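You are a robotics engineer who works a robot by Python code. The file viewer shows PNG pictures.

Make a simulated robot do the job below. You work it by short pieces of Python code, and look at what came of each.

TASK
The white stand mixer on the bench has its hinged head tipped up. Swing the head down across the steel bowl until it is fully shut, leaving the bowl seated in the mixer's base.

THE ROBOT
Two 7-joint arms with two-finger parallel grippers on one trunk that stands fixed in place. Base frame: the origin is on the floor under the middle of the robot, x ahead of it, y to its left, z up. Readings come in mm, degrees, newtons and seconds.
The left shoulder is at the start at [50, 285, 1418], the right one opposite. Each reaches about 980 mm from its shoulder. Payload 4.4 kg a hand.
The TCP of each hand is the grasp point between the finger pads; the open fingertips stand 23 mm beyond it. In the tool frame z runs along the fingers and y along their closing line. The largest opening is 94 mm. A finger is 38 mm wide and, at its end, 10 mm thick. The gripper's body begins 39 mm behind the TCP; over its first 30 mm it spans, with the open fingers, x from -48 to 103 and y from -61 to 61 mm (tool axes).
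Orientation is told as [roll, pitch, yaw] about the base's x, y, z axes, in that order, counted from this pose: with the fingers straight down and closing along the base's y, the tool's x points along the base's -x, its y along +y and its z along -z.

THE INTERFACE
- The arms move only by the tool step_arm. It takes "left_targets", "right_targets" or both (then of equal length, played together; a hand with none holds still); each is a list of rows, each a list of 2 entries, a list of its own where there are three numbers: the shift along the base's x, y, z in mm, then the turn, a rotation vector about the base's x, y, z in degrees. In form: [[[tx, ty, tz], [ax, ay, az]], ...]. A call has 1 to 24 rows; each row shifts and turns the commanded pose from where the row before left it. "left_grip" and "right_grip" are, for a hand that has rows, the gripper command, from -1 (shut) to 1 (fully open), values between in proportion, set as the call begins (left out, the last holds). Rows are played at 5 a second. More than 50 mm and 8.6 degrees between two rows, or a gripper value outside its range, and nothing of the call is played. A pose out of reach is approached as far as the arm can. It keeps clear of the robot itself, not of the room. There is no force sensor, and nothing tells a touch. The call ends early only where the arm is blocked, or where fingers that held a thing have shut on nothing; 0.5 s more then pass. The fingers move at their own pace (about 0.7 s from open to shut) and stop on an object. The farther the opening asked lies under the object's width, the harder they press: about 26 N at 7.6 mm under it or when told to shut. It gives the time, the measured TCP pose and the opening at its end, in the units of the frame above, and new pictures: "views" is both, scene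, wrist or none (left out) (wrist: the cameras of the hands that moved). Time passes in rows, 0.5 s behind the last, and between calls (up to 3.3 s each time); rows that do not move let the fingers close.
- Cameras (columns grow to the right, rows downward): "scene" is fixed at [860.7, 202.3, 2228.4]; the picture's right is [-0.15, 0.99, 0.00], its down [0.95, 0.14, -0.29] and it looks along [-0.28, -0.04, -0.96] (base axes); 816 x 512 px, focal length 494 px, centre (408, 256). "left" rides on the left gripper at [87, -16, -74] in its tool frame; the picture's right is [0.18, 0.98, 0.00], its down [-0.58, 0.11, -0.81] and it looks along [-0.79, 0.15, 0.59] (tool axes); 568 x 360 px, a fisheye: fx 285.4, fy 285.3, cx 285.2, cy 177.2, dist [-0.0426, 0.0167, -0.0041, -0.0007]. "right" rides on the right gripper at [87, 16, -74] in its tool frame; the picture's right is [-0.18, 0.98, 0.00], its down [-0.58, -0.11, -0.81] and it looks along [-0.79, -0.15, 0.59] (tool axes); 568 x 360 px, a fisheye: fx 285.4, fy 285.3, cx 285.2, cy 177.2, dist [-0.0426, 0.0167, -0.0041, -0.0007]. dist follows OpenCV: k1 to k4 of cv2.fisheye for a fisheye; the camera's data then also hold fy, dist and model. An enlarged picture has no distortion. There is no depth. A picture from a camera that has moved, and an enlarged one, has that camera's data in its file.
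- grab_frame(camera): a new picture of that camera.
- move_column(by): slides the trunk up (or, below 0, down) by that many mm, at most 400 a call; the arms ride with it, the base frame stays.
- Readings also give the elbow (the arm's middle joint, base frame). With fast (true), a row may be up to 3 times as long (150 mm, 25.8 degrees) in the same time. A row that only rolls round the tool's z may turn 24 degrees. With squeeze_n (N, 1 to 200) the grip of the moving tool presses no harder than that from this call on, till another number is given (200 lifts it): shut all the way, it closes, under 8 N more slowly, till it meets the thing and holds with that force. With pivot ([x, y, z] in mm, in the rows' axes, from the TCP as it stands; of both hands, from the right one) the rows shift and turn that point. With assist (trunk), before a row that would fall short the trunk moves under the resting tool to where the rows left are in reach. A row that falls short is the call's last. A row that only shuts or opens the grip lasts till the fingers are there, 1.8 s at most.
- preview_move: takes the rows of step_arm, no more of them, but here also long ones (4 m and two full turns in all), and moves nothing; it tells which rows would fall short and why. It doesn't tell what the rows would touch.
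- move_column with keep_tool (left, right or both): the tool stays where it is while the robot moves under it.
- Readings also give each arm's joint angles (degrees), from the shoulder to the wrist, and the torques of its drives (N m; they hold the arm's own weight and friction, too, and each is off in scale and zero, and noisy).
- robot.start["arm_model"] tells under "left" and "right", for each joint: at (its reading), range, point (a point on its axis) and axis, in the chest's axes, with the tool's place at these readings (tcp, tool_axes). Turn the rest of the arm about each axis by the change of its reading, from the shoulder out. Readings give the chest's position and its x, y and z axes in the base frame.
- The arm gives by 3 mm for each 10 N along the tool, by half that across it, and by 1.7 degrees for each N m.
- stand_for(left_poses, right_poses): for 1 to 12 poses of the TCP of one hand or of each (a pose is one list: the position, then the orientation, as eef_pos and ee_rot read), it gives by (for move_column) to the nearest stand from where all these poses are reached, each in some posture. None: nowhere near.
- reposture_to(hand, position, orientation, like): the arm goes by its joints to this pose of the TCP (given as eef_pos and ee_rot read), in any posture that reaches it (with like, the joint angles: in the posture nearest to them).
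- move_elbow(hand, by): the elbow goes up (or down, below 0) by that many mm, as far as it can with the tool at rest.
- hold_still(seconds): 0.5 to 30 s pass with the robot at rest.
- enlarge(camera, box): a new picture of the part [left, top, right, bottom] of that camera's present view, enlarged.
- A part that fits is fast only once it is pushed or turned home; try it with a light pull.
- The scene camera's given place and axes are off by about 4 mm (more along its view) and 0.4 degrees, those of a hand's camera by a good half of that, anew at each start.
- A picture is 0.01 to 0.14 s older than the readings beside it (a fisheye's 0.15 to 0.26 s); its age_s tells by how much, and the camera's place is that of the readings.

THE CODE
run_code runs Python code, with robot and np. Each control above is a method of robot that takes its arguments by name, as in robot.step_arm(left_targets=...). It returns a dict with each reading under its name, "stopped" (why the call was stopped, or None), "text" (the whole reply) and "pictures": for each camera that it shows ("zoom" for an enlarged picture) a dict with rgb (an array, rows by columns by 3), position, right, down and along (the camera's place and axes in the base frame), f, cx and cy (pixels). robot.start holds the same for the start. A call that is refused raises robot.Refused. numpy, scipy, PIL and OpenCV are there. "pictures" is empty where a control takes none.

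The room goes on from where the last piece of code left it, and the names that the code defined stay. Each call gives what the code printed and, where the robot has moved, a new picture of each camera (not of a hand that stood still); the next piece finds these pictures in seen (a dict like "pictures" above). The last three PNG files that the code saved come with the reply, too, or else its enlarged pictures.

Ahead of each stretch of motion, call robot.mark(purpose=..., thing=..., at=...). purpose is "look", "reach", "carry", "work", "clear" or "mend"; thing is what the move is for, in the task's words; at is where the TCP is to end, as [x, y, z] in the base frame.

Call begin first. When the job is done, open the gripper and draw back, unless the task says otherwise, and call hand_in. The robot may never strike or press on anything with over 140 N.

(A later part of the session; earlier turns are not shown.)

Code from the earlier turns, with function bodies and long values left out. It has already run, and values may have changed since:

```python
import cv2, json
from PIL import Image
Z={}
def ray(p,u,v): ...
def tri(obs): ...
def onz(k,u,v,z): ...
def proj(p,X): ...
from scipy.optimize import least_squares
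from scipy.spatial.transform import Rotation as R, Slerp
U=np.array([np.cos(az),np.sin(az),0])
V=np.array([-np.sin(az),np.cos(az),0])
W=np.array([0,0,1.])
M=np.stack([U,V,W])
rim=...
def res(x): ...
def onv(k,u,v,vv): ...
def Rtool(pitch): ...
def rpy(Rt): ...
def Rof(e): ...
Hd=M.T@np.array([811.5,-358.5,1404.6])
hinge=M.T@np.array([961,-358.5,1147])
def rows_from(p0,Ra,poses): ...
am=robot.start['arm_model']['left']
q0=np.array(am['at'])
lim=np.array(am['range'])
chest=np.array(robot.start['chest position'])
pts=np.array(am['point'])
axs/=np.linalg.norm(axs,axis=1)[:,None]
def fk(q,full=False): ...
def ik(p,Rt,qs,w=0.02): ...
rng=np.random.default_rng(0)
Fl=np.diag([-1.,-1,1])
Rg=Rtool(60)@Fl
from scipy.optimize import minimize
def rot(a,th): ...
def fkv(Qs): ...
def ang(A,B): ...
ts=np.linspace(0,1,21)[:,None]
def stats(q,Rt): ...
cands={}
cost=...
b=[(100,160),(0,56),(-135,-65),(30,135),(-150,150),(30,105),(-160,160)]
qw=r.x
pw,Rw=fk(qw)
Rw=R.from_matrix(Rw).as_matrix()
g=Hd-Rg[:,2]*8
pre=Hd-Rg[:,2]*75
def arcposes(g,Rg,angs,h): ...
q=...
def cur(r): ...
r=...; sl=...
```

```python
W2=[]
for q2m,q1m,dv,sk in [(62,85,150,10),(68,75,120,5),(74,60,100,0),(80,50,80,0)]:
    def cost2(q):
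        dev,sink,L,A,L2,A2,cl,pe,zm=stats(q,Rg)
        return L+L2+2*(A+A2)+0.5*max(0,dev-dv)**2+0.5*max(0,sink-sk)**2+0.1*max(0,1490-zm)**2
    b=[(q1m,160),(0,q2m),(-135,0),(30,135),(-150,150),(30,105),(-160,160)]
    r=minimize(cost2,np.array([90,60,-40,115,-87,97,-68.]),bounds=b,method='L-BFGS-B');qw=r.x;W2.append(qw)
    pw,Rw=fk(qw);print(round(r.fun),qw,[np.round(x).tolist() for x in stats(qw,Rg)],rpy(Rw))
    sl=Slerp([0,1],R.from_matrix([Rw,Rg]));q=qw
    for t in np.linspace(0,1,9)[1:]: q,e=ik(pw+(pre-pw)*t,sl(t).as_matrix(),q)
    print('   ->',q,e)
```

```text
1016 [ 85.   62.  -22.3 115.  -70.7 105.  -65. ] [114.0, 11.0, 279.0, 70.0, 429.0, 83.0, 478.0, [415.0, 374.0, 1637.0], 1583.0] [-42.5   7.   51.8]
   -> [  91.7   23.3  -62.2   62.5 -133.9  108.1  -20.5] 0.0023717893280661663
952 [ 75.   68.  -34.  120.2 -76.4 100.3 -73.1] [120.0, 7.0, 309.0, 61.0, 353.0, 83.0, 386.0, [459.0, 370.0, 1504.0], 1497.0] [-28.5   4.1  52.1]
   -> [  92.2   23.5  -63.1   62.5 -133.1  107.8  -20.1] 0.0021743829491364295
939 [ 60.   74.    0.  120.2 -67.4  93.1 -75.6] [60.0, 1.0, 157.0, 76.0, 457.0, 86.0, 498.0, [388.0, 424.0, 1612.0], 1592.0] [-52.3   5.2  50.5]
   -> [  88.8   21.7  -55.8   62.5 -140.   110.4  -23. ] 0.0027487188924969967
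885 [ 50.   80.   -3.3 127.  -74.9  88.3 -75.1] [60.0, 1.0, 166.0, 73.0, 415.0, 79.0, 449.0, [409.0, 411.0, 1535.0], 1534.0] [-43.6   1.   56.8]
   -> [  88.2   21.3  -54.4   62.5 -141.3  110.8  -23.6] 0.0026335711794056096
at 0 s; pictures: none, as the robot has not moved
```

```python
def approach(pc,Rc,N):
    sl=Slerp([0,1],R.from_matrix([Rc,Rg]));c1=pre-Rg[:,2]*45;app=[]
    for i in range(1,N+1):
        t=i/N;s=0.5*t+0.5*(3*t*t-2*t**3)
        app.append(((1-s)**3*pc+3*(1-s)**2*s*(pc+(c1-pc)*0.45)+3*(1-s)*s*s*c1+s**3*pre,sl(s).as_matrix()))
    return app
robot.mark(purpose='reach',thing='handle of the mixer head',at=[float(x) for x in pre])
for qw in [W2[1],W2[3]]:
    pw,Rw=fk(qw)
    try:
        r=robot.reposture_to(hand='left',position=[float(x) for x in pw],orientation=[float(x) for x in rpy(Rw)],like=[float(x) for x in qw])
    except robot.Refused as e:
        print('refused',e);continue
    print(r['text']);pc,Rc=cur(r);app=approach(pc,Rc,14)
    print(robot.preview_move(left_targets=rows_from(pc,Rc,app+[(g,Rg)]+arcposes(g,Rg,np.linspace(0,52,9)[1:],hinge)))['text'])
    break
```

```text
t: 1.7
left_eef_pos: [459.3, 369.5, 1505.0]
left_ee_rot: [-28.5, 4.2, 52.2]
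left_gripper_width: 94.1
left_joint angles: [4.5, 130.6, 9.1, 120.1, -37.9, 53.9, -102.4]
left_joint torques: [11.69, 14.75, 5.5, -8.28, 0.2, -0.82, -0.06]
left_elbow: [47.3, 602.1, 1692.6]
right_eef_pos: [430.0, -27.3, 1666.2]
right_ee_rot: [0.1, -0.1, 0.0]
right_gripper_width: 94.2
right_joint angles: [133.7, 18.1, -85.5, 88.5, 132.7, -106.7, 78.6]
right_joint torques: [19.27, 2.48, 5.78, -4.78, -0.08, -0.02, 0.03]
right_elbow: [341.0, -398.6, 1700.4]
trunk travel left (down, up): [-498.0, 66.0]
chest position: [-0.1, 0.4, 1418.2]
chest axes: [[1.0, 0.0, 0.0002], [0.0, 1.0, -0.0002], [-0.0002, 0.0002, 1.0]]
left hand would fall short: row 11, 12, 13, 14, 15, 16, 17, 18, 19, 20, 21, 22, 23 (row 11: joint 1, 2 at its end (1 is at the shoulder); short by 15.0 mm and 5.0 degrees; another posture of the arm reaches the last pose; with assist the robot looks for a place from which the rows are in reach)
at 2 s; pictures: scene, left
```

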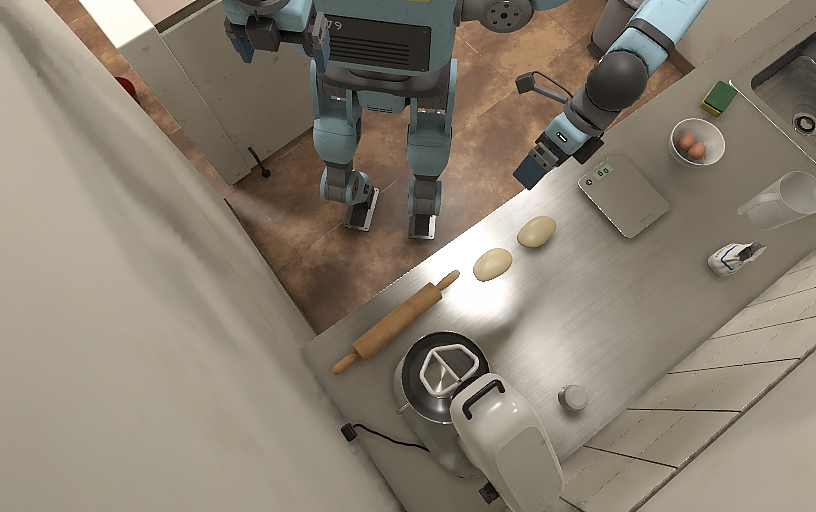

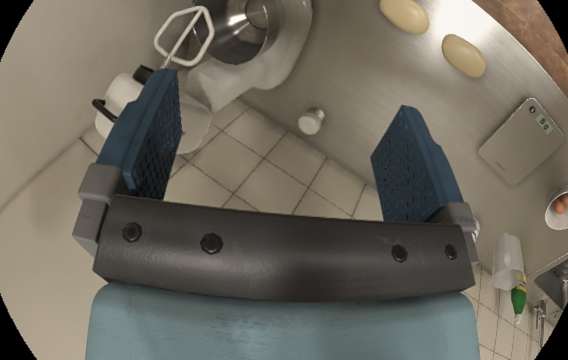

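```python
Z['left1']=seen['left'];qc=np.array(r['left_joint angles'])
Z['l4']=robot.enlarge(camera='left',box=[70,0,250,180])['pictures']['zoom']
def Rgr(pitch,beta): return Rtool(pitch)@Fl@R.from_euler('y',beta,degrees=True).as_matrix()
print(Rgr(60,45).T*10)
def best(p,Rt,qs):
    def f(q):
        a,b=fkv(q[None]);m=np.minimum(q-lim[:,0],lim[:,1]-q)
        return np.r_[a[0]-p,R.from_matrix(b[0]@Rt.T).as_rotvec(degrees=True)*5,0.05*np.maximum(0,25-m)]
    r_=least_squares(f,qs);q=r_.x;return q,np.min(np.minimum(q-lim[:,0],lim[:,1]-q)),np.linalg.norm(r_.fun[:6])
for beta in [25,35,45,60]:
    for dz in [0,100,150,200,250]:
        Rt=Rgr(60,beta);gg=Hd+V*25-Rgr(60,0)[:,2]*8;q=np.array([-45,138,50,90,-40,50,-50.]);ms=[]
        for p,Rr in arcposes(gg,Rt,[0,17,34,52],hinge):
            q,m,e=best(p+W*dz,Rr,q);ms.append(round(m))
        print(beta,dz,ms,q)
```

```text
[[ 2.5 -7.5  6.1]
 [-6.1 -6.1 -5. ]
 [ 7.5 -2.5 -6.1]]
25 0 [1, 2, -4, -16] [ -72.4  163.3   32.7  100.9 -163.5   83.    55.8]
25 100 [1, 3, 0, -10] [ -63.7  157.5   38.7  106.3 -160.1   81.3   46.1]
25 150 [-1, 3, 1, -8] [ -59.9  154.7   42.1  107.8 -157.6   80.2   40.6]
25 200 [-3, 2, 2, -5] [ -56.6  152.1   45.9  108.4 -154.8   79.2   34.7]
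25 250 [-6, 1, 2, -3] [ -53.9  149.9   50.   108.1 -151.6   78.3   28.5]
35 0 [4, 4, -1, -15] [ -70.9  161.8   29.5  102.9 -173.8   77.2   59.9]
35 100 [4, 6, 3, -8] [ -62.3  154.8   36.3  108.4 -169.8   73.7   49. ]
35 150 [3, 6, 4, -5] [ -58.7  151.6   40.1  109.9 -166.7   71.8   42.9]
35 200 [1, 6, 5, -2] [ -55.5  148.8   44.1  110.6 -162.9   70.    36.5]
35 250 [-2, 5, 6, 1] [ -52.7  146.4   48.3  110.3 -158.5   68.4   29.9]
45 0 [6, 7, -7, -21] [ -69.9  159.8   26.9  103.8 -185.3   71.6   64.4]
45 100 [6, 8, 7, -17] [ -62.2  150.9   35.5  109.5 -181.    66.    51.4]
45 150 [5, 9, 8, -13] [ -59.1  147.1   40.1  111.  -177.1   63.2   44.3]
45 200 [4, 8, 8, -8] [ -56.2  144.    44.6  111.7 -172.1   60.6   37.3]
45 250 [1, 8, 9, -2] [ -53.5  141.8   49.   111.5 -166.3   58.4   30.2]
60 0 [8, 8, 3, -8] [ -74.4  148.4   34.   103.   -27.4  -59.9 -116.8]
60 100 [9, 11, -7, -36] [ -65.3  142.5   39.2  108.8 -199.7   52.5   54. ]
60 150 [8, 12, 3, -29] [ -64.9  137.3   47.4  110.5 -193.4   47.7   43.3]
60 200 [7, 12, 12, -21] [ -63.4  134.3   53.5  111.2 -185.4   44.4   34.1]
60 250 [5, 11, 13, -13] [ -60.8  132.9   57.7  111.1 -176.9   41.9   26.3]
at 2 s; pictures: 024_zoom.png
```

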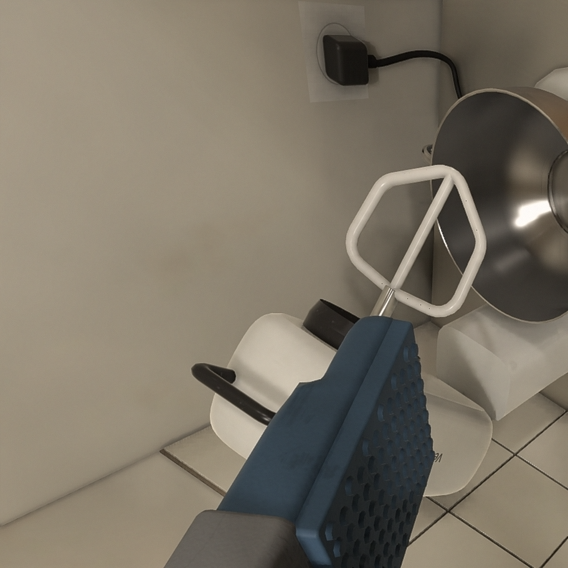

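```python
def stats2(qa,q):
    p,Rr=fkv(qa+(q-qa)*ts);d=p[-1]-p[0];s=np.clip((p-p[0])@d/(d@d+1e-9),0,1)
    dev=np.linalg.norm(p-p[0]-s[:,None]*d,axis=1).max();dev2=np.linalg.norm(p-p[0]-ts*d,axis=1).max()
    return np.round([dev,dev2,min(p[0,2],p[-1,2])-p[:,2].min(),np.linalg.norm(np.diff(p,axis=0),axis=1).sum(),ang(Rr[1:],Rr[:-1]).sum()])
def ikq1(p,Rt,q1,qs):
    def f(x):
        a,b=fkv(np.r_[q1,x][None]);return np.r_[a[0]-p,R.from_matrix(b[0]@Rt.T).as_rotvec(degrees=True)*5]
    r_=least_squares(f,qs[1:]);return np.r_[q1,r_.x],np.linalg.norm(r_.fun)
sl=Slerp([0,1],R.from_matrix([Rc,Rg]))
for pw,t in [([500,360,1500],0.15),([560,350,1500],0.3),([520,380,1440],0.3),([580,380,1420],0.4),([620,420,1420],0.6)]:
    pw=np.array(pw,float);Rw=sl(t).as_matrix();print(pw,t);q=np.array([40,55,0,115,-90,110,-70.])
    for q1 in [40,60,80,100,120,140,160]:
        q,e=ikq1(pw,Rw,q1,q);print('   ',q,round(e),stats2(qc,q))
```

```text
[ 500.  360. 1500.] 0.15
    [ 40.   59.9  -0.  126.9 -93.4 101.9 -69.2] 92 [ 57.  63.   2. 156.  15.]
    [  60.    27.8   -0.   117.9 -113.2  139.7  -70. ] 4 [113. 122.  40. 277.  14.]
    [ 80.  -26.3  41.5 117.5 -63.6 217.1   3.4] 0 [177. 197.  42. 462.  57.]
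    [100.  -38.8  66.3 117.5 -81.9 238.1  -5.3] 0 [235. 254.  37. 616.  42.]
    [120.  -42.1  89.7 117.5 -91.5 254.3  -6.3] 0 [309. 328.  48. 820.  75.]
    [ 140.   -39.   113.   117.5 -100.3  270.4   -4.6] 0 [ 389.  408.   76. 1054.  123.]
    [ 160.   -26.9  137.8  117.5 -113.7  291.1    1.8] 0 [ 481.  500.  137. 1343.  188.]
[ 560.  350. 1500.] 0.3
    [  40.    44.1   -0.   124.9 -115.4  109.6  -66.4] 122 [ 87.  88.   4. 230.  26.]
    [  60.    18.8   -0.   112.7 -139.5  140.1  -77.5] 15 [148. 155.  45. 368.  31.]
    [ 80.   55.1 -42.3 110.8 -98.2 105.2 -53.9] 0 [134. 151.  50. 355.  37.]
    [100.   62.3 -68.8 110.8 -89.5  92.1 -53.1] 0 [143. 160.  54. 378.  48.]
    [120.   63.7 -93.4 110.8 -83.3  82.5 -53.7] 0 [150. 166.  61. 400.  59.]
    [ 140.    61.1 -118.3  110.8  -76.5   72.6  -55.5] 0 [151. 166.  70. 421.  74.]
    [ 160.    50.7 -146.3  110.8  -63.7   57.7  -61.4] 0 [142. 154.  81. 476.  97.]
[ 520.  380. 1440.] 0.3
    [  40.    44.5   -0.   125.3 -114.4  116.3  -65.7] 53 [ 84.  87.   3. 229.  25.]
    [  60.    -9.6   25.2  119.9 -204.4  147.6 -137.6] 0 [191. 192.   4. 426. 107.]
    [  80.   -33.2   52.2  119.9 -245.3  124.7 -169.7] 0 [305. 314.   1. 720. 182.]
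    [ 100.   -41.1   75.7  119.9 -258.1  107.  -176.2] 0 [ 414.  434.    3. 1067.  239.]
    [ 120.   -41.8   98.5  119.9 -266.7   91.5 -178.3] 0 [ 530.  555.   16. 1449.  297.]
    [ 140.   -36.1  121.7  119.9 -276.    74.2 -177.9] 0 [ 648.  674.   71. 1874.  362.]
    [ 160.   -18.4  147.2  119.9 -293.8   48.9 -170.3] 0 [ 787.  814.  211. 2401.  447.]
[ 580.  380. 1420.] 0.4
    [  40.    32.    -0.   120.1 -135.2  119.3  -71.1] 62 [111. 112.   3. 308.  36.]
    [  60.    51.2  -27.5  112.7 -113.7  108.2  -54.5] 0 [139. 140.  20. 352.  36.]
    [  80.    63.4  -56.2  112.7 -102.2   92.1  -49.2] 0 [150. 151.  22. 375.  43.]
    [100.   66.8 -80.8 112.7 -96.4  82.8 -47.7] 0 [160. 161.  28. 400.  52.]
    [ 120.    66.4 -104.9  112.7  -91.4   74.5  -47.1] 0 [166. 167.  35. 419.  63.]
    [ 140.    61.8 -130.   112.7  -84.9   64.3  -47.5] 0 [164. 164.  45. 442.  77.]
    [ 160.    43.7 -161.8  112.7  -66.5   42.3  -54.4] 0 [140. 141.  64. 553. 108.]
[ 620.  420. 1420.] 0.6
    [  40.    31.8   -0.   115.6 -147.6  116.9  -66.2] 76 [114. 117.   1. 338.  53.]
    [  60.    -8.9   25.3  105.6 -210.6  126.3 -116.9] 0 [219. 222.   3. 535. 110.]
    [  80.   -31.    56.3  105.6 -242.9  103.9 -139.7] 0 [358. 360.   1. 866. 182.]
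    [ 100.   -37.3   82.1  105.5 -256.8   86.5 -146.1] 0 [ 479.  502.    7. 1266.  244.]
    [ 120.   -36.   107.2  105.5 -268.5   69.8 -148.3] 0 [ 603.  642.   38. 1708.  307.]
    [ 140.   -25.7  134.   105.5 -285.    49.  -145.4] 0 [ 736.  788.  133. 2226.  382.]
    [ 160.    22.   180.   106.1 -402.    28.3  -57.8] 4 [ 940. 1002.  422. 3063.  545.]
at 2 s; pictures: none, as the robot has not moved
```

```python
pw=np.array([580,378,1422.]);Rw=sl(0.4).as_matrix()
robot.mark(purpose='reach',thing='handle of the mixer head',at=[float(x) for x in pre])
try:
    r=robot.reposture_to(hand='left',position=[float(x) for x in pw],orientation=[float(x) for x in rpy(Rw)],like=[105,45,-85,112,-98,85,-47])
    print(r['text']);pc,Rc=cur(r);app=approach(pc,Rc,10)
    print(robot.preview_move(left_targets=rows_from(pc,Rc,app+[(g,Rg)]+arcposes(g,Rg,np.linspace(0,52,9)[1:],hinge)))['text'])
except robot.Refused as e: print('refused',e)
```

```text
t: 6.1
left_eef_pos: [580.2, 377.6, 1421.6]
left_ee_rot: [-28.2, 2.3, 85.3]
left_gripper_width: 94.1
left_joint angles: [99.8, 66.5, -80.2, 112.6, -96.3, 83.4, -47.6]
left_joint torques: [23.23, -2.46, 7.48, -2.65, -0.12, -0.63, -0.05]
left_elbow: [231.4, 660.7, 1451.0]
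right_eef_pos: [430.4, -27.8, 1666.3]
right_ee_rot: [0.2, -0.1, 0.0]
right_gripper_width: 94.2
right_joint angles: [133.6, 18.1, -85.4, 88.3, 132.6, -106.9, 78.6]
right_joint torques: [18.96, 1.52, 5.96, -4.75, -0.05, 0.15, 0.06]
right_elbow: [341.6, -397.0, 1697.7]
trunk travel left (down, up): [-498.0, 66.0]
chest position: [0.2, -0.6, 1417.7]
chest axes: [[1.0, 0.0001, -0.0001], [-0.0001, 1.0, 0.0002], [0.0001, -0.0002, 1.0]]
every row is in reach
at 6 s; pictures: scene, left
```

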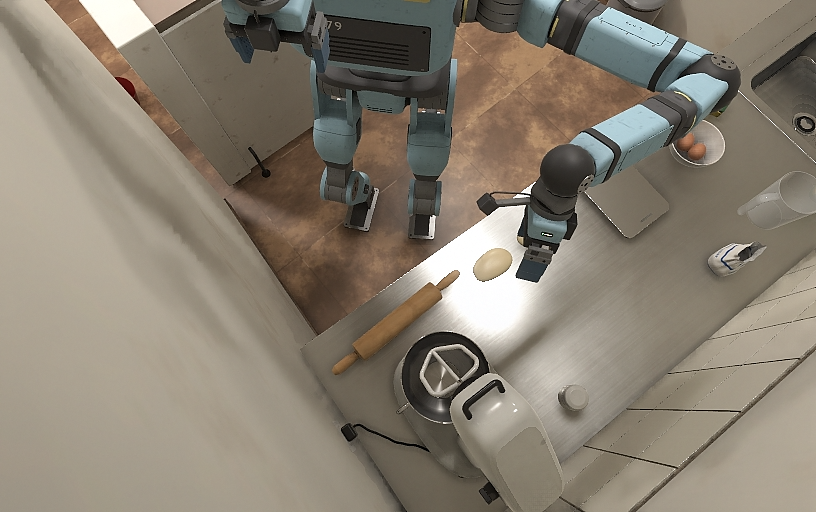

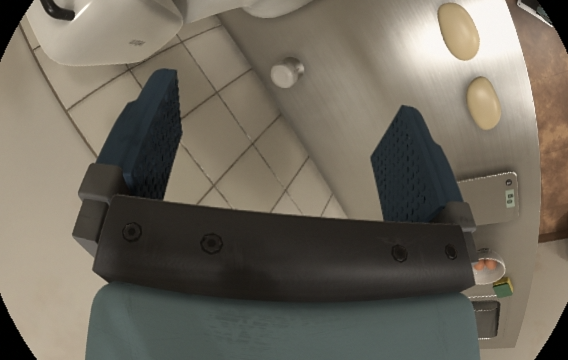

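```python
Z['left2']=seen['left']
Z['l5']=robot.enlarge(camera='left',box=[30,0,230,100])['pictures']['zoom']
rows=rows_from(pc,Rc,app);print([(round(np.linalg.norm(a)),round(float(np.linalg.norm(b)),1)) for a,b in rows]);print([M@p for p,_ in app])
robot.mark(purpose='reach',thing='handle of the mixer head',at=[float(x) for x in pre])
r=robot.step_arm(left_targets=rows,left_grip=0.05);print(r['text'])
Z['l6']=robot.enlarge(camera='left',box=[170,0,410,200])['pictures']['zoom']
```

```text
[(21, 3.2), (30, 4.4), (36, 5.3), (39, 5.9), (37, 6.2), (32, 6.2), (24, 5.9), (17, 5.3), (11, 4.4), (8, 3.2)]
[array([ 684.1, -160.5, 1429.2]), array([ 693.2, -187. , 1439.7]), array([ 704.4, -219. , 1452. ]), array([ 716.9, -253.3, 1464.3]), array([ 729.8, -286.6, 1474.9]), array([ 742.3, -315.4, 1481.8]), array([ 753.4, -337.1, 1484. ]), array([ 762.6, -350.7, 1481.6]), array([ 769.5, -357.1, 1476. ]), array([ 774. , -358.5, 1469.6])]
t: 8.4
left_eef_pos: [801.0, 292.4, 1470.0]
left_ee_rot: [-30.0, 0.3, 134.8]
left_gripper_width: 48.9
left_joint angles: [104.2, 26.5, -87.6, 62.7, -112.6, 97.6, -13.5]
left_joint torques: [40.5, -1.28, 6.33, -1.44, -0.31, -0.49, -0.16]
left_elbow: [422.0, 453.7, 1514.7]
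right_eef_pos: [430.4, -27.3, 1666.1]
right_ee_rot: [0.1, -0.1, 0.0]
right_gripper_width: 94.2
right_joint angles: [133.6, 18.1, -85.4, 88.4, 132.6, -106.8, 78.7]
right_joint torques: [18.85, 2.17, 6.15, -4.81, -0.01, 0.06, 0.1]
right_elbow: [339.3, -398.5, 1700.9]
left joints allow a turn about the tool's z of: [160.0, -190.0]
trunk travel left (down, up): [-498.0, 66.0]
chest position: [0.2, 0.6, 1417.7]
chest axes: [[1.0, -0.0001, -0.0001], [0.0001, 1.0, -0.0002], [0.0001, 0.0002, 1.0]]
at 8 s; pictures: scene, left, 028_zoom.png, 030_zoom.png
```

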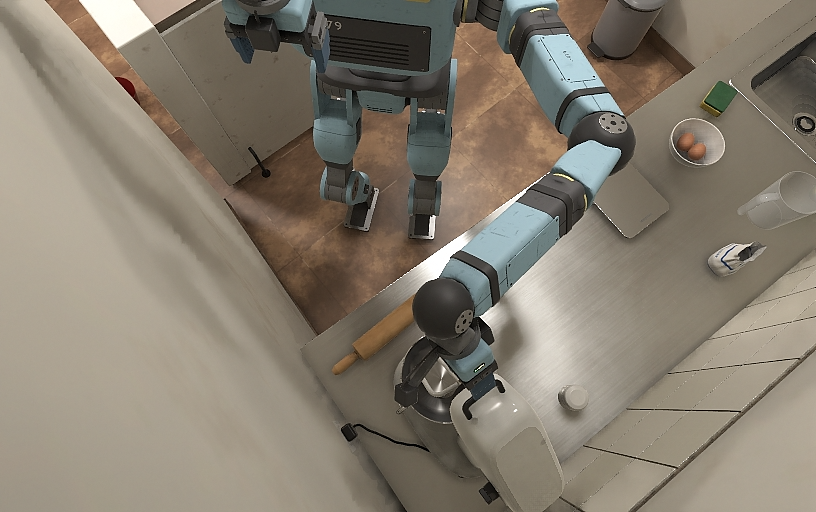

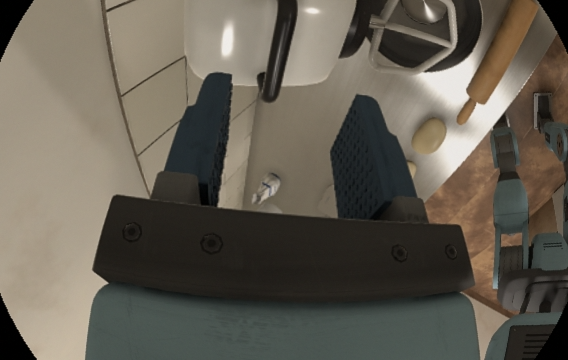

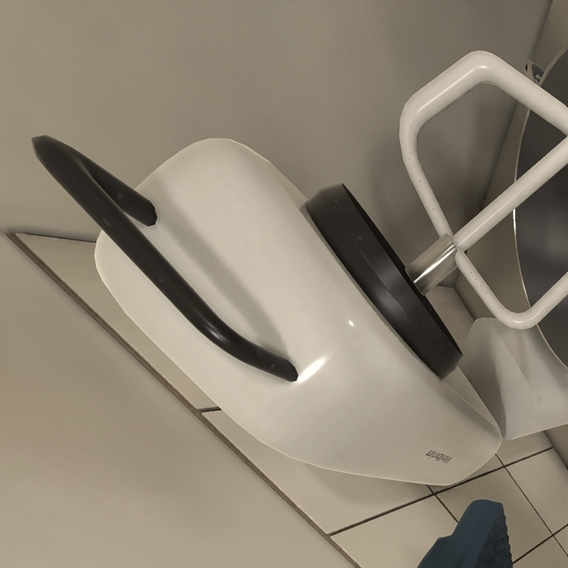

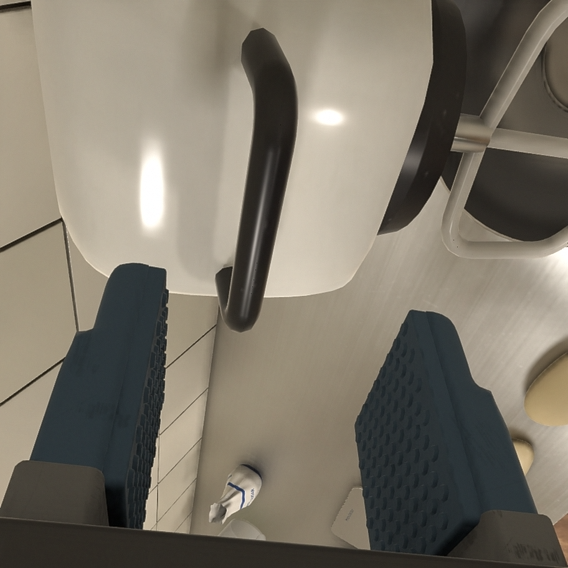

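```python
Z['left3']=seen['left']
F2={'baseL':[('l5',290,372),('l6',226,278)],'baseR':[('l5',148,214),('l6',259,48)],
'beater top':[('l5',451,247),('l6',487,135),('l4',391,289),('l2',123,270)],
'beater tip':[('l4',452,172),('l2',28,78)],
'logo':[('l5',438,457),('l2',388,391)],
'neck corner':[('l5',504,439),('l2',420,250),('l4',496,420)]}
for n,o in F2.items():
    X,e=tri(o);print(n,M@X,e)
# bar axis: line along V through (s,z)
obs=[('l5',100,208),('l5',150,268),('l5',190,312),('l6',271,170),('l6',260,230),('l6',249,280),('s2',330,297),('s2',400,242)]
def f(x,obs):
    o_=[]
    for k,u,v in obs:
        o,d=ray(Z[k],u,v);n=np.cross(d,V);n/=np.linalg.norm(n);o_.append((U*x[0]+W*x[1]-o)@n)
    return o_
for ob in [obs,obs[:6]]:
    rr=least_squares(f,[811,1404],args=(ob,));print(rr.x,rr.fun)
def overlay(k,X,name):
    im=Z[k]['rgb'].copy()
    for u,v in proj(k,X): cv2.circle(im,(int(round(u)),int(round(v))),2,(255,0,0),-1)
    Image.fromarray(im).save(name)
X=np.array([Hd+V*t for t in np.linspace(-35,35,11)])
overlay('l5',X,'a.png');overlay('l6',X,'b.png')
```

```text
baseL [ 833.5 -329.1 1387.3] [1.2, 1.2]
baseR [ 833.3 -399.6 1387.4] [0.6, 0.6]
beater top [ 783.2 -364.6 1258.6] [1.9, 0.3, 1.4, 2.7]
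beater tip [ 728.7 -405.8 1139.9] [0.7, 0.7]
logo [ 922.8 -300.5 1280.2] [3.1, 3.1]
neck corner [ 972.6 -316.5 1140.8] [1.9, 2.0, 0.8]
[ 810.3 1413.6] [ 1.9  0.1 -0.3 -1.2 -1.3 -1.9  1.6  1.6]
[ 812.6 1412.1] [ 1.4 -0.5 -0.9  0.3  0.2 -0.5]
at 8 s; pictures: a.png, b.png
```

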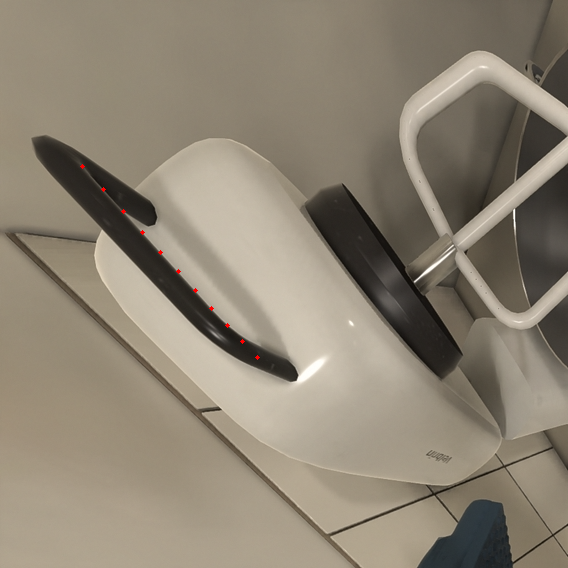

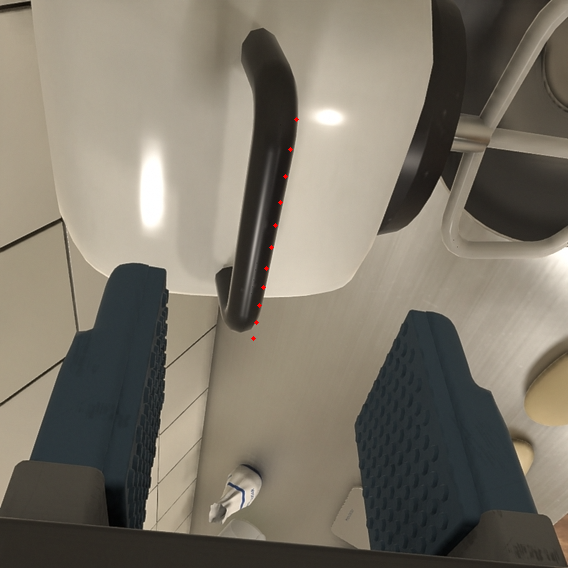

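```python
FA={'beater tip':[('s2',117,57),('l2',28,78),('r2',82,186),('l4',452,174)],
'beater top':[('s2',252,212),('l2',123,270),('r2',167,287),('l5',451,247),('l6',487,135),('l4',391,289)],
'bcL':[('s2',341,118),('l2',189,210),('r2',222,228),('l5',517,321),('l6',453,246),('l4',444,311)],
'blL':[('s2',252,33),('l2',126,96),('r2',172,171),('l4',481,243)],
'bcR':[('s2',127,280),('l2',52,288),('l5',412,118),('l4',351,247)],
'blR':[('s2',60,185),('l5',482,63),('l4',385,181)],
'baseL':[('l5',290,372),('l6',226,278),('s2',473,262),('r2',322,403)],
'baseR':[('l5',148,214),('l6',259,48),('s2',302,398),('l4',230,376)],
'logo':[('l5',438,457),('l2',388,391),('r2',347,327)],
'hub':[('l2',158,333),('r2',194,318),('l5',412,283)],
'timer':[('s',604,217),('r',320,250),('left0',333,101),('left1',309,124),('left2',283,76)]}
def camid(k): return {'s':0,'l':1,'r':2}[k[0]]
def corr(k,x):
    p=dict(Z[k]);c=x[6*camid(k):6*camid(k)+6];B=np.stack([p['right'],p['down'],p['along']],1)
    B2=B@R.from_rotvec(c[:3],degrees=True).as_matrix();p['position']=p['position']+B@c[3:];p['right'],p['down'],p['along']=B2.T;return p
names=list(FA);X0=np.concatenate([tri(FA[n])[0] for n in names])
sig=np.array([.3,.3,.3,3,3,6]+[.2,.2,.2,2,2,2]*2)
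def fb(x):
    C={k:corr(k,x) for k in {k for n in FA for k,_,_ in FA[n]}};o=list(x[:18]/sig)
    for i,n in enumerate(names):
        for k,u,v in FA[n]: o+=list((proj(C[k],x[18+3*i:21+3*i])[0]-[u,v])/(0.8 if k.startswith('left') else 2.5))
    return o
rr=least_squares(fb,np.r_[np.zeros(18),X0],loss='soft_l1');xc=rr.x[:18]
np.set_printoptions(precision=2);print(xc,rr.cost);np.set_printoptions(precision=1)
PP={n:M@rr.x[18+3*i:21+3*i] for i,n in enumerate(names)}
for n in PP: print(n,PP[n])
ZC={k:corr(k,xc) for k in Z}
rim['l4']=[(432,160),(495,88),(455,100),(444,245),(480,300),(535,321)]
def res(x): return [np.linalg.norm(onz(ZC[k],u,v,x[2])[:2]-x[:2])-x[3] for k in rim for u,v in rim[k]]
r_=least_squares(res,[790,280,1100,100]);rimfit=r_.x;print('rim',M@r_.x[:3],r_.x[3],np.array(r_.fun))
for z in [1135,1140,1145]: print(z,[M@onz(ZC['l3'],u,v,z) for u,v in [(74,203),(76,226),(228,124),(275,125),(383,222),(382,240),(368,252),(185,308)]])
print([M@onv(ZC['l3'],u,v,-322) for u,v in [(325,253),(260,305),(200,345)]])
def f(x):
    o_=[]
    for k,u,v in obs:
        o,d=ray(ZC[k],u,v);n=np.cross(d,V);n/=np.linalg.norm(n);o_.append((U*x[0]+W*x[1]-o)@n)
    return o_
r_=least_squares(f,[811,1404]);print('bar',r_.x,r_.fun)
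```

```text
[-0.09  0.15 -0.07  0.93  1.12 -0.64 -0.13  0.15  0.18  0.04  0.49  3.65
 -0.18 -0.13  0.11 -0.95  1.35  0.22] 26.05607839642543
beater tip [ 704.2 -358.8 1192.2]
beater top [ 783.  -360.  1259.4]
bcL [ 775.1 -309.3 1250.7]
blL [ 729.2 -311.4 1212. ]
bcR [ 774.8 -411.2 1251.1]
blR [ 731.1 -408.8 1212. ]
baseL [ 833.5 -325.2 1385.3]
baseR [ 833.6 -395.7 1385. ]
logo [ 919.  -295.5 1282.6]
hub [ 812.3 -360.3 1280.6]
timer [ 990.9 -117.4  960.8]
rim [ 759.4 -359.7 1101.6] 99.24998290661871 [ 0.5 -1.5 -0.5  0.4 -1.6 -0.9 -2.3  1.2  2.5  0.2 -2.7  0.2  1.8 -3.9
  0.5  0.3 -2.4 -1.   4.  -2.5  0.8  1.1  1.8  4.8 -0.8]
1135 [array([ 890.5, -401.7, 1135. ]), array([ 901.7, -410.6, 1135. ]), array([ 888.4, -323.3, 1135. ]), array([ 898.8, -309.2, 1135. ]), array([ 968.4, -308.8, 1135. ]), array([ 977.5, -315.6, 1135. ]), array([ 980.6, -324.7, 1135. ]), array([ 968. , -409.4, 1135. ])]
1140 [array([ 886.3, -397.3, 1140. ]), array([ 897.3, -406.1, 1140. ]), array([ 884.2, -319.7, 1140. ]), array([ 894.5, -305.7, 1140. ]), array([ 963.4, -305.2, 1140. ]), array([ 972.4, -312. , 1140. ]), array([ 975.5, -321. , 1140. ]), array([ 963. , -404.9, 1140. ])]
1145 [array([ 882. , -392.9, 1145. ]), array([ 893. , -401.6, 1145. ]), array([ 880., -316., 1145.]), array([ 890.1, -302.1, 1145. ]), array([ 958.4, -301.7, 1145. ]), array([ 967.3, -308.4, 1145. ]), array([ 970.4, -317.3, 1145. ]), array([ 958.1, -400.4, 1145. ])]
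[array([ 948.6, -322. , 1157.7]), array([ 911.1, -322. , 1206.2]), array([ 880.3, -322. , 1242.4])]
bar [ 812.7 1409.8] [ 1.3 -0.5 -1.   0.5  0.4 -0.3 -0.2 -0.3]
at 8 s; pictures: none, as the robot has not moved
```

```python
Hd=M.T@np.array([812.7,-361.5,1411]);hinge=M.T@np.array([969,-361.5,1143])
g=Hd-Rg[:,2]*6
pc,Rc=cur(r);sl=Slerp([0,1],R.from_matrix([Rc,Rg]))
robot.mark(purpose='reach',thing='handle of the mixer head',at=[float(x) for x in g])
r=robot.step_arm(left_targets=rows_from(pc,Rc,[(pc+(g-pc)*s,sl(s).as_matrix()) for s in [.2,.48,.74,.92,1]]));print(r['left_eef_pos'],g,r['stopped'],r['left_joint torques'])
if not r['stopped']:
    r=robot.step_arm(left_targets=[[[0,0,0],[0,0,0]]],left_grip=-1,squeeze_n=16);print(r['text'])
Z['l7']=robot.enlarge(camera='left',box=[170,0,410,200])['pictures']['zoom']
Z['s5']=robot.enlarge(camera='scene',box=[360,312,640,512])['pictures']['zoom']
```

```text
[829.4, 312.5, 1416.5] [ 829.   314.8 1416.2] None [41.43, -1.29, 6.21, -0.96, -0.31, -0.51, -0.09]
t: 11.9
left_eef_pos: [829.2, 312.8, 1417.0]
left_ee_rot: [-30.1, -0.1, 135.3]
left_gripper_width: 10.8
left_joint angles: [100.4, 26.0, -89.0, 58.1, -114.4, 92.5, -15.3]
left_joint torques: [41.89, -2.11, 5.94, -0.92, -0.27, -0.3, -0.51]
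left_elbow: [433.6, 447.4, 1488.5]
right_eef_pos: [430.3, -27.6, 1666.2]
right_ee_rot: [0.1, -0.1, 0.0]
right_gripper_width: 94.2
right_joint angles: [133.6, 18.1, -85.4, 88.4, 132.6, -106.8, 78.7]
right_joint torques: [19.86, 2.0, 5.85, -4.95, -0.03, 0.07, 0.09]
right_elbow: [343.2, -397.4, 1698.4]
left joints allow a turn about the tool's z of: [150.0, -200.0]
trunk travel left (down, up): [-498.0, 66.0]
chest position: [0.1, 0.4, 1417.7]
chest axes: [[1.0, 0.0, 0.0], [0.0, 1.0, 0.0], [0.0, 0.0, 1.0]]
at 12 s; pictures: scene, left, 034_zoom.png, 035_zoom.png
```

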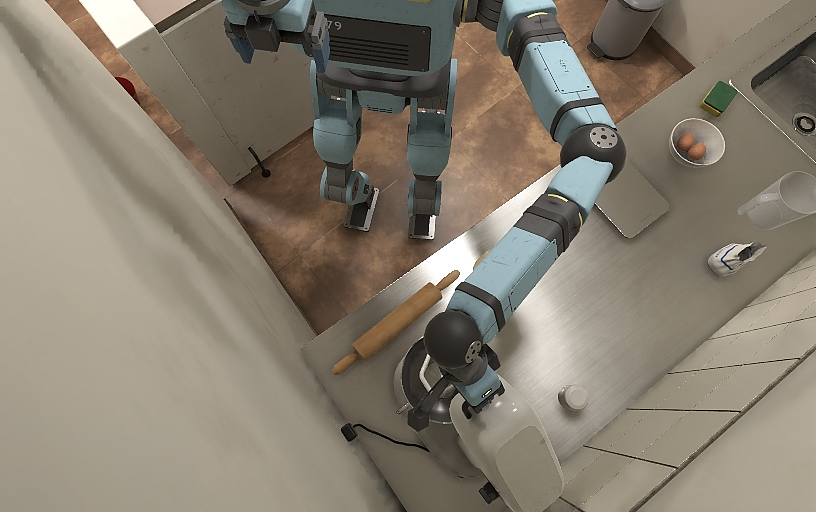

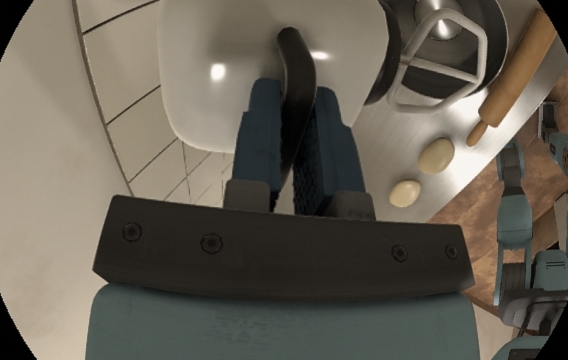

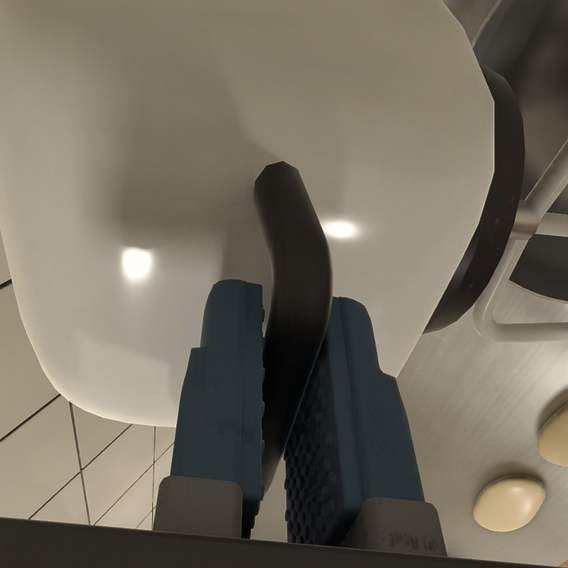

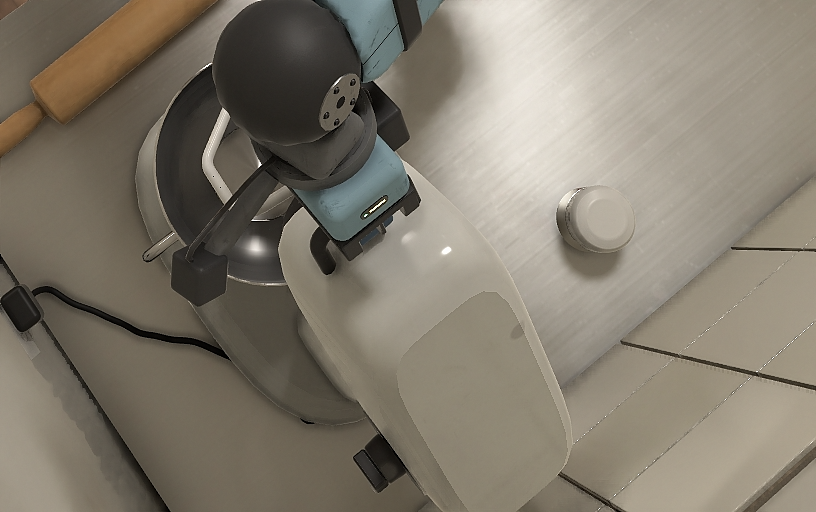

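```python
acur=0
def swing(angs):
    global acur,r
    (pa,Ra_),=arcposes(g,Rg,[acur],hinge);ps=arcposes(g,Rg,angs,hinge);rows=rows_from(pa,Ra_,ps)
    robot.mark(purpose='work',thing='hinged head of the mixer',at=[float(x) for x in ps[-1][0]])
    r=robot.step_arm(left_targets=rows);acur=angs[-1];print(r['text']);print('aim',ps[-1][0],rpy(ps[-1][1]),'err tool',ps[-1][1].T@(cur(r)[0]-ps[-1][0]))
pv=robot.preview_move(left_targets=rows_from(g,Rg,arcposes(g,Rg,np.linspace(0,53,15)[1:],hinge)));print(pv['text'])
if 'every row' in pv['text']:
    swing([1,3,5.5,8.5,11.5,14.5,17.5,20,22])
    Z['l8']=robot.enlarge(camera='left',box=[170,0,410,200])['pictures']['zoom']
    Z['s6']=robot.enlarge(camera='scene',box=[360,312,640,512])['pictures']['zoom']
    Z['r3']=robot.enlarge(camera='right',box=[340,0,530,190])['pictures']['zoom']
```

```text
every row is in reach
t: 14.1
left_eef_pos: [765.0, 250.4, 1338.5]
left_ee_rot: [-52.2, 0.3, 135.0]
left_gripper_width: 10.8
left_joint angles: [98.3, 28.9, -99.9, 83.8, -133.6, 93.8, 9.7]
left_joint torques: [34.5, 0.51, 6.03, -2.84, -0.25, 0.43, -0.4]
left_elbow: [422.7, 469.7, 1467.5]
right_eef_pos: [430.0, -29.5, 1665.7]
right_ee_rot: [0.2, -0.1, 0.0]
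right_gripper_width: 94.2
right_joint angles: [133.6, 18.1, -85.3, 88.4, 132.6, -106.8, 78.7]
right_joint torques: [19.31, 1.7, 5.99, -4.66, -0.01, 0.08, 0.08]
right_elbow: [341.8, -398.6, 1697.4]
left joints allow a turn about the tool's z of: [190.0, -180.0]
trunk travel left (down, up): [-498.0, 66.0]
chest position: [0.3, -0.8, 1416.7]
chest axes: [[1.0, 0.0, 0.0004], [0.0, 1.0, 0.0006], [-0.0004, -0.0006, 1.0]]
aim [ 764.7  250.8 1336.6] [-52.   -0.  134.9] err tool [ 0.5 -1.5 -1.2]
at 14 s; pictures: scene, left, 039_zoom.png, 040_zoom.png, 041_zoom.png
```

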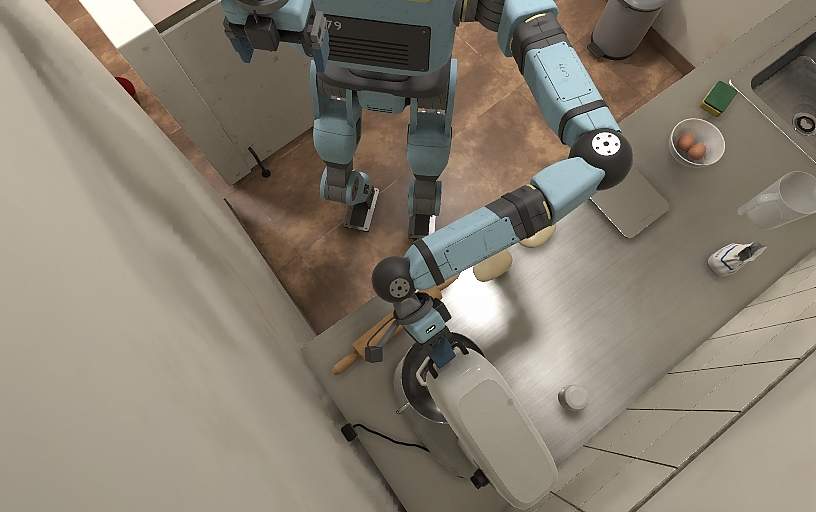

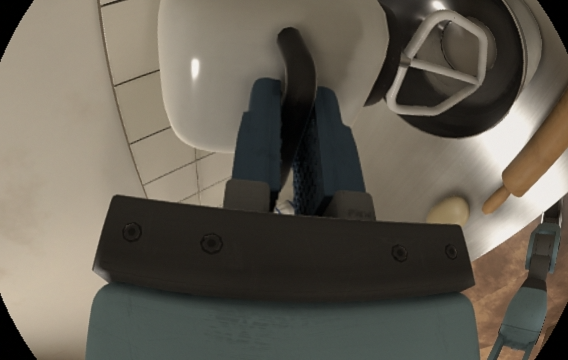

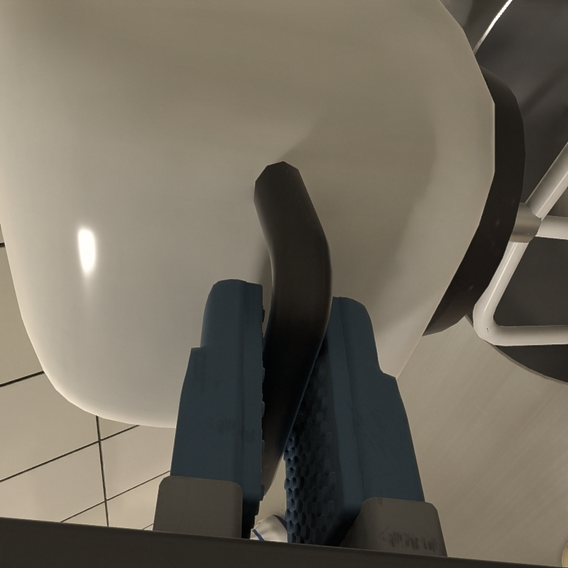

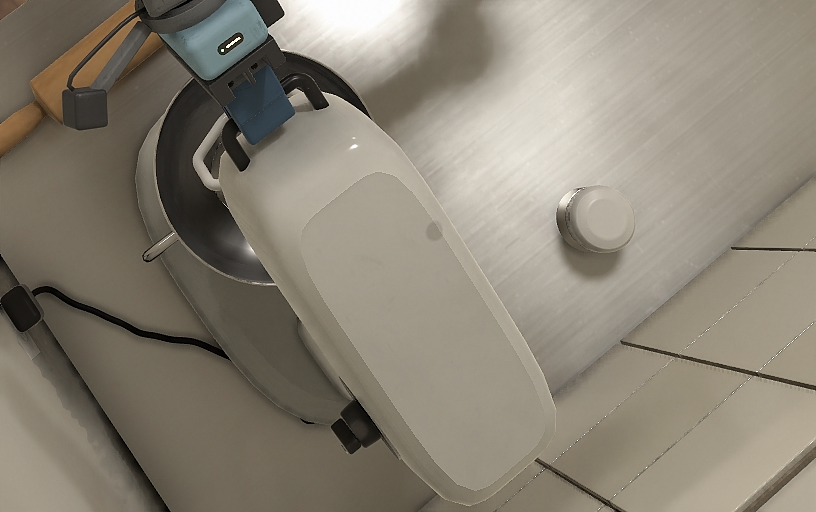

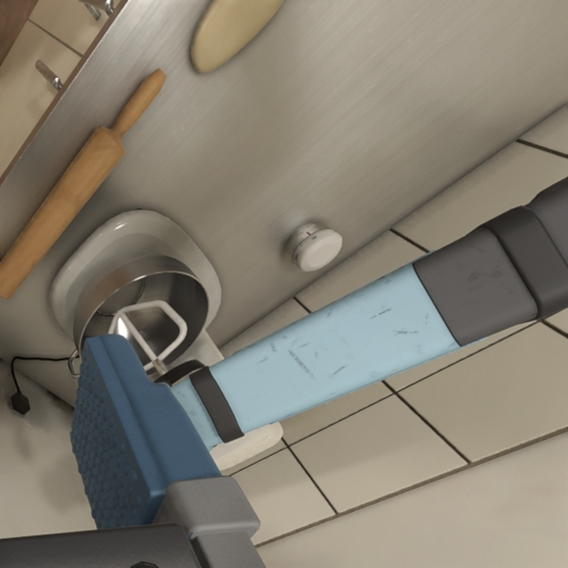

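```python
swing([23.5,26,29,32,35,38,41,43.5,45.5,47.2,48.5,49.5,50.3,51])
Z['l9']=robot.enlarge(camera='left',box=[170,0,410,200])['pictures']['zoom']
Z['s7']=robot.enlarge(camera='scene',box=[360,312,640,512])['pictures']['zoom']
Z['r4']=robot.enlarge(camera='right',box=[360,5,480,125])['pictures']['zoom']
```

```text
t: 17.2
left_eef_pos: [719.3, 205.1, 1198.8]
left_ee_rot: [-82.0, 0.3, 134.8]
left_gripper_width: 10.8
left_joint angles: [95.5, 16.4, -126.7, 87.0, -152.5, 102.2, 38.4]
left_joint torques: [18.85, 0.69, 0.61, 1.2, 1.99, -1.37, 0.0]
left_elbow: [455.0, 387.4, 1444.9]
right_eef_pos: [428.1, -29.4, 1664.7]
right_ee_rot: [0.2, -0.2, 0.0]
right_gripper_width: 94.2
right_joint angles: [133.5, 18.1, -85.4, 88.5, 132.5, -106.8, 78.7]
right_joint torques: [18.92, 2.19, 6.05, -5.09, -0.15, 0.15, 0.07]
right_elbow: [343.0, -398.2, 1699.3]
left joints allow a turn about the tool's z of: [220.0, -140.0]
trunk travel left (down, up): [-498.0, 66.0]
chest position: [-1.4, -0.7, 1418.1]
chest axes: [[1.0, 0.0, 0.0019], [0.0, 1.0, 0.0015], [-0.0019, -0.0015, 1.0]]
aim [ 720.3  206.7 1191.1] [-81.    0.  134.9] err tool [ 0.4 -7.3 -3. ]
at 17 s; pictures: scene, left, 044_zoom.png, 045_zoom.png, 046_zoom.png
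```

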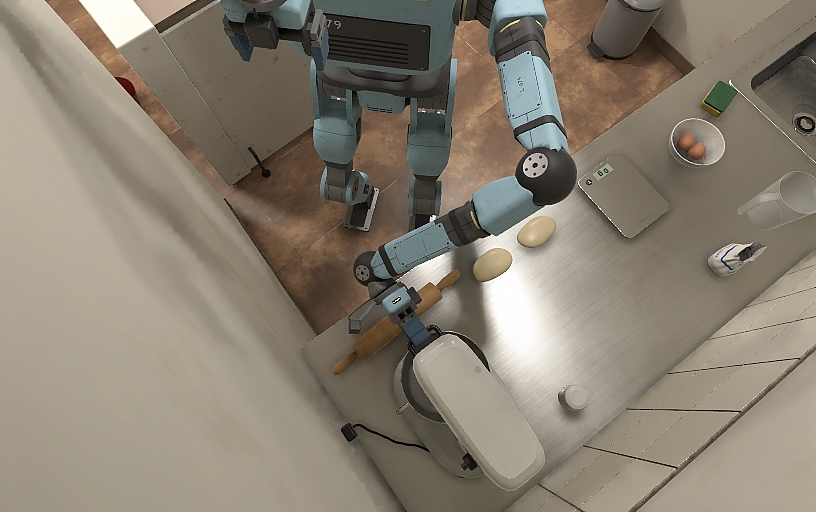

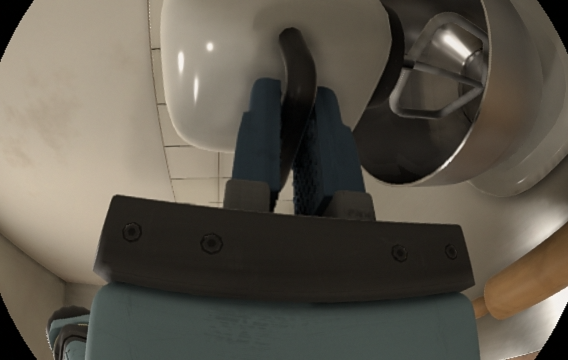

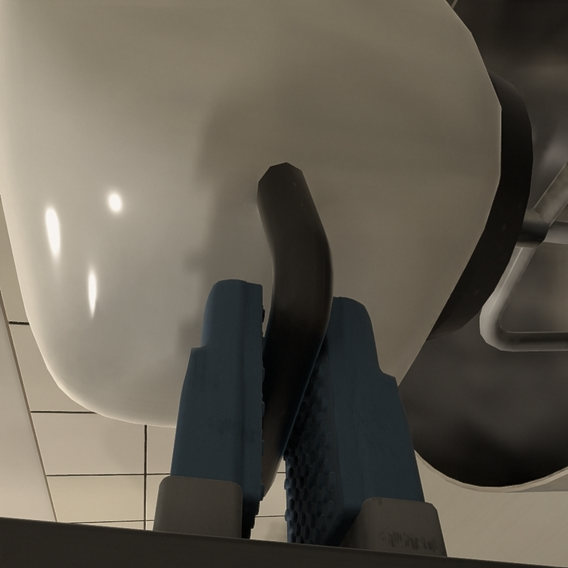

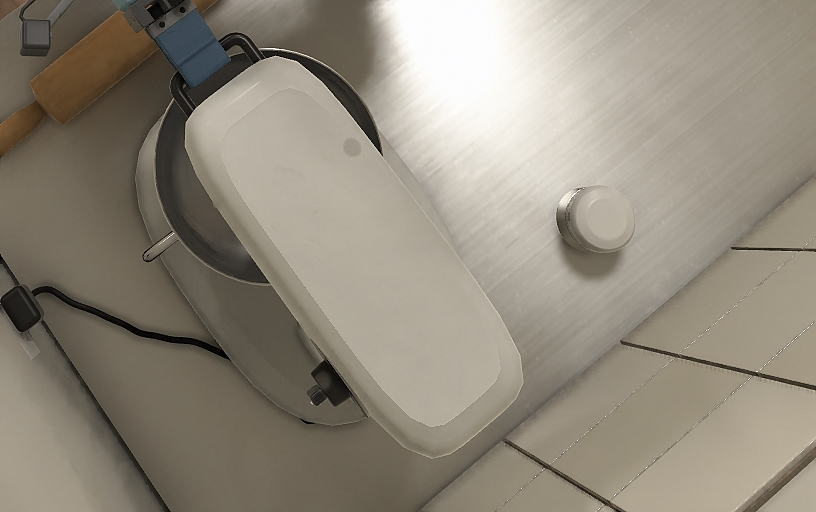

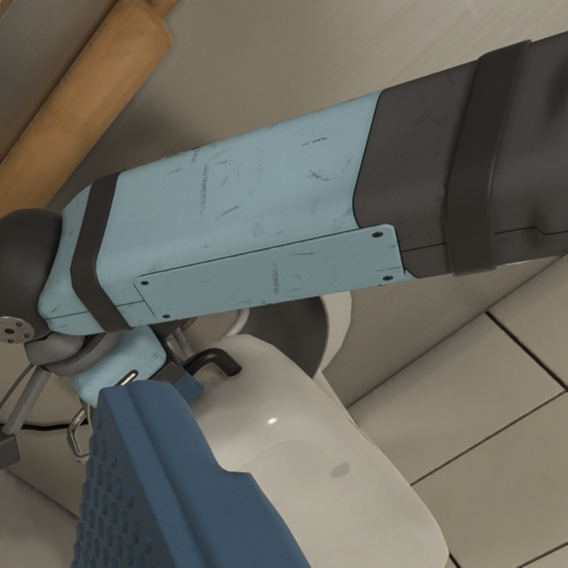

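```python
Z['left5']=seen['left']
Z['l10']=robot.enlarge(camera='left',box=[340,0,520,180])['pictures']['zoom']
Z['l11']=robot.enlarge(camera='left',box=[355,0,435,60])['pictures']['zoom']
for k in ['l10','l11']:
    Image.fromarray((255*(Z[k]['rgb']/255.)**0.6).astype('uint8')).save(k+'.png')
overlay('l10',np.array([M.T@np.array([759.4,-361,z]) for z in np.arange(960,1130,10)]+[M.T@np.array([886,v,1136]) for v in np.arange(-405,-310,10)]),'c.png')
print(M@Z['l10']['position'])
```

```text
[ 582.6 -449.1 1225.9]
at 17 s; pictures: l10.png, l11.png, c.png
```

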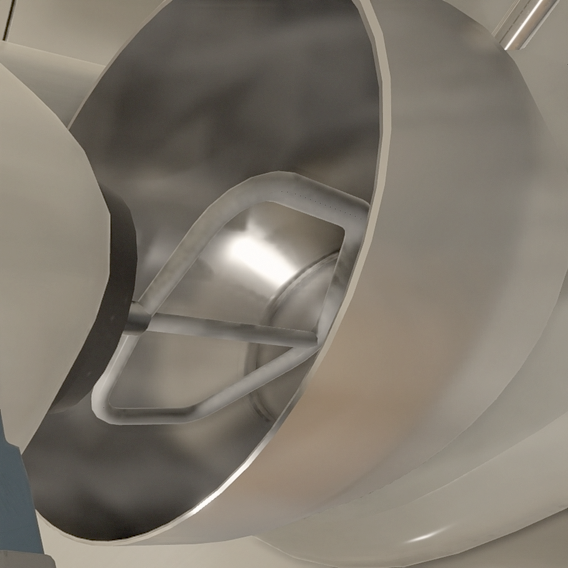

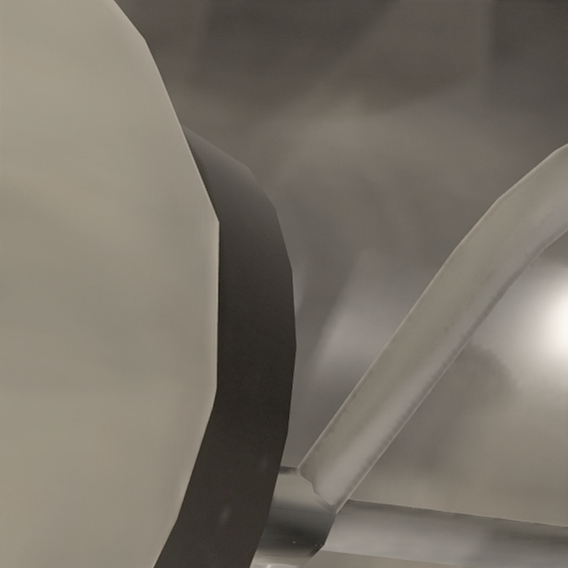

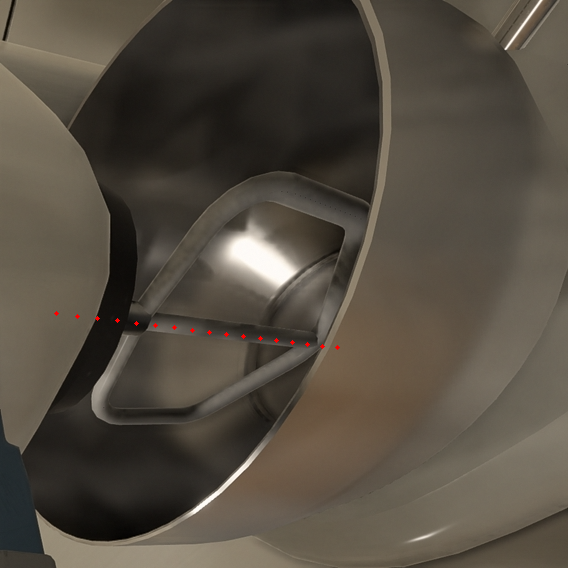

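```python
swing([51.5,52,52.3])
Z['s8']=robot.enlarge(camera='scene',box=[360,312,640,512])['pictures']['zoom']
def shift(a,b,box):
    x0,y0,x1,y1=box;A=cv2.cvtColor(Z[a]['rgb'],cv2.COLOR_RGB2GRAY)[y0:y1,x0:x1].astype('float32');B=cv2.cvtColor(Z[b]['rgb'],cv2.COLOR_RGB2GRAY)[y0:y1,x0:x1].astype('float32')
    _,w=cv2.findTransformECC(A,B,np.eye(2,3,dtype='float32'),cv2.MOTION_TRANSLATION);return [round(float(t),2) for t in w[:,2]]
print('head rear',shift('s7','s8',(440,330,540,470)),'bowl handle',shift('s','s8',(130,220,190,275)))
```

```text
t: 18.0
left_eef_pos: [719.4, 205.2, 1198.3]
left_ee_rot: [-83.5, 0.3, 134.9]
left_gripper_width: 11.1
left_joint angles: [95.3, 15.9, -127.4, 86.4, -153.5, 102.9, 38.7]
left_joint torques: [7.62, -0.1, -1.95, 3.71, 3.37, -2.41, -0.01]
left_elbow: [458.2, 385.3, 1442.5]
right_eef_pos: [427.2, -29.2, 1665.3]
right_ee_rot: [0.1, -0.2, 0.0]
right_gripper_width: 94.2
right_joint angles: [133.5, 18.1, -85.4, 88.5, 132.5, -106.8, 78.7]
right_joint torques: [19.18, 2.03, 6.24, -4.79, -0.04, 0.09, 0.09]
right_elbow: [343.0, -398.2, 1699.3]
left joints allow a turn about the tool's z of: [220.0, -140.0]
trunk travel left (down, up): [-498.0, 66.0]
chest position: [-3.7, -1.4, 1418.5]
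chest axes: [[1.0, 0.0, 0.0029], [0.0, 1.0, 0.0013], [-0.0029, -0.0013, 1.0]]
aim [ 719.6  206.  1184. ] [-82.3  -0.  134.9] err tool [  0.4 -14.1  -2.6]
head rear [-0.01, 0.01] bowl handle [-0.33, 0.3]
at 18 s; pictures: scene, 051_zoom.png
```

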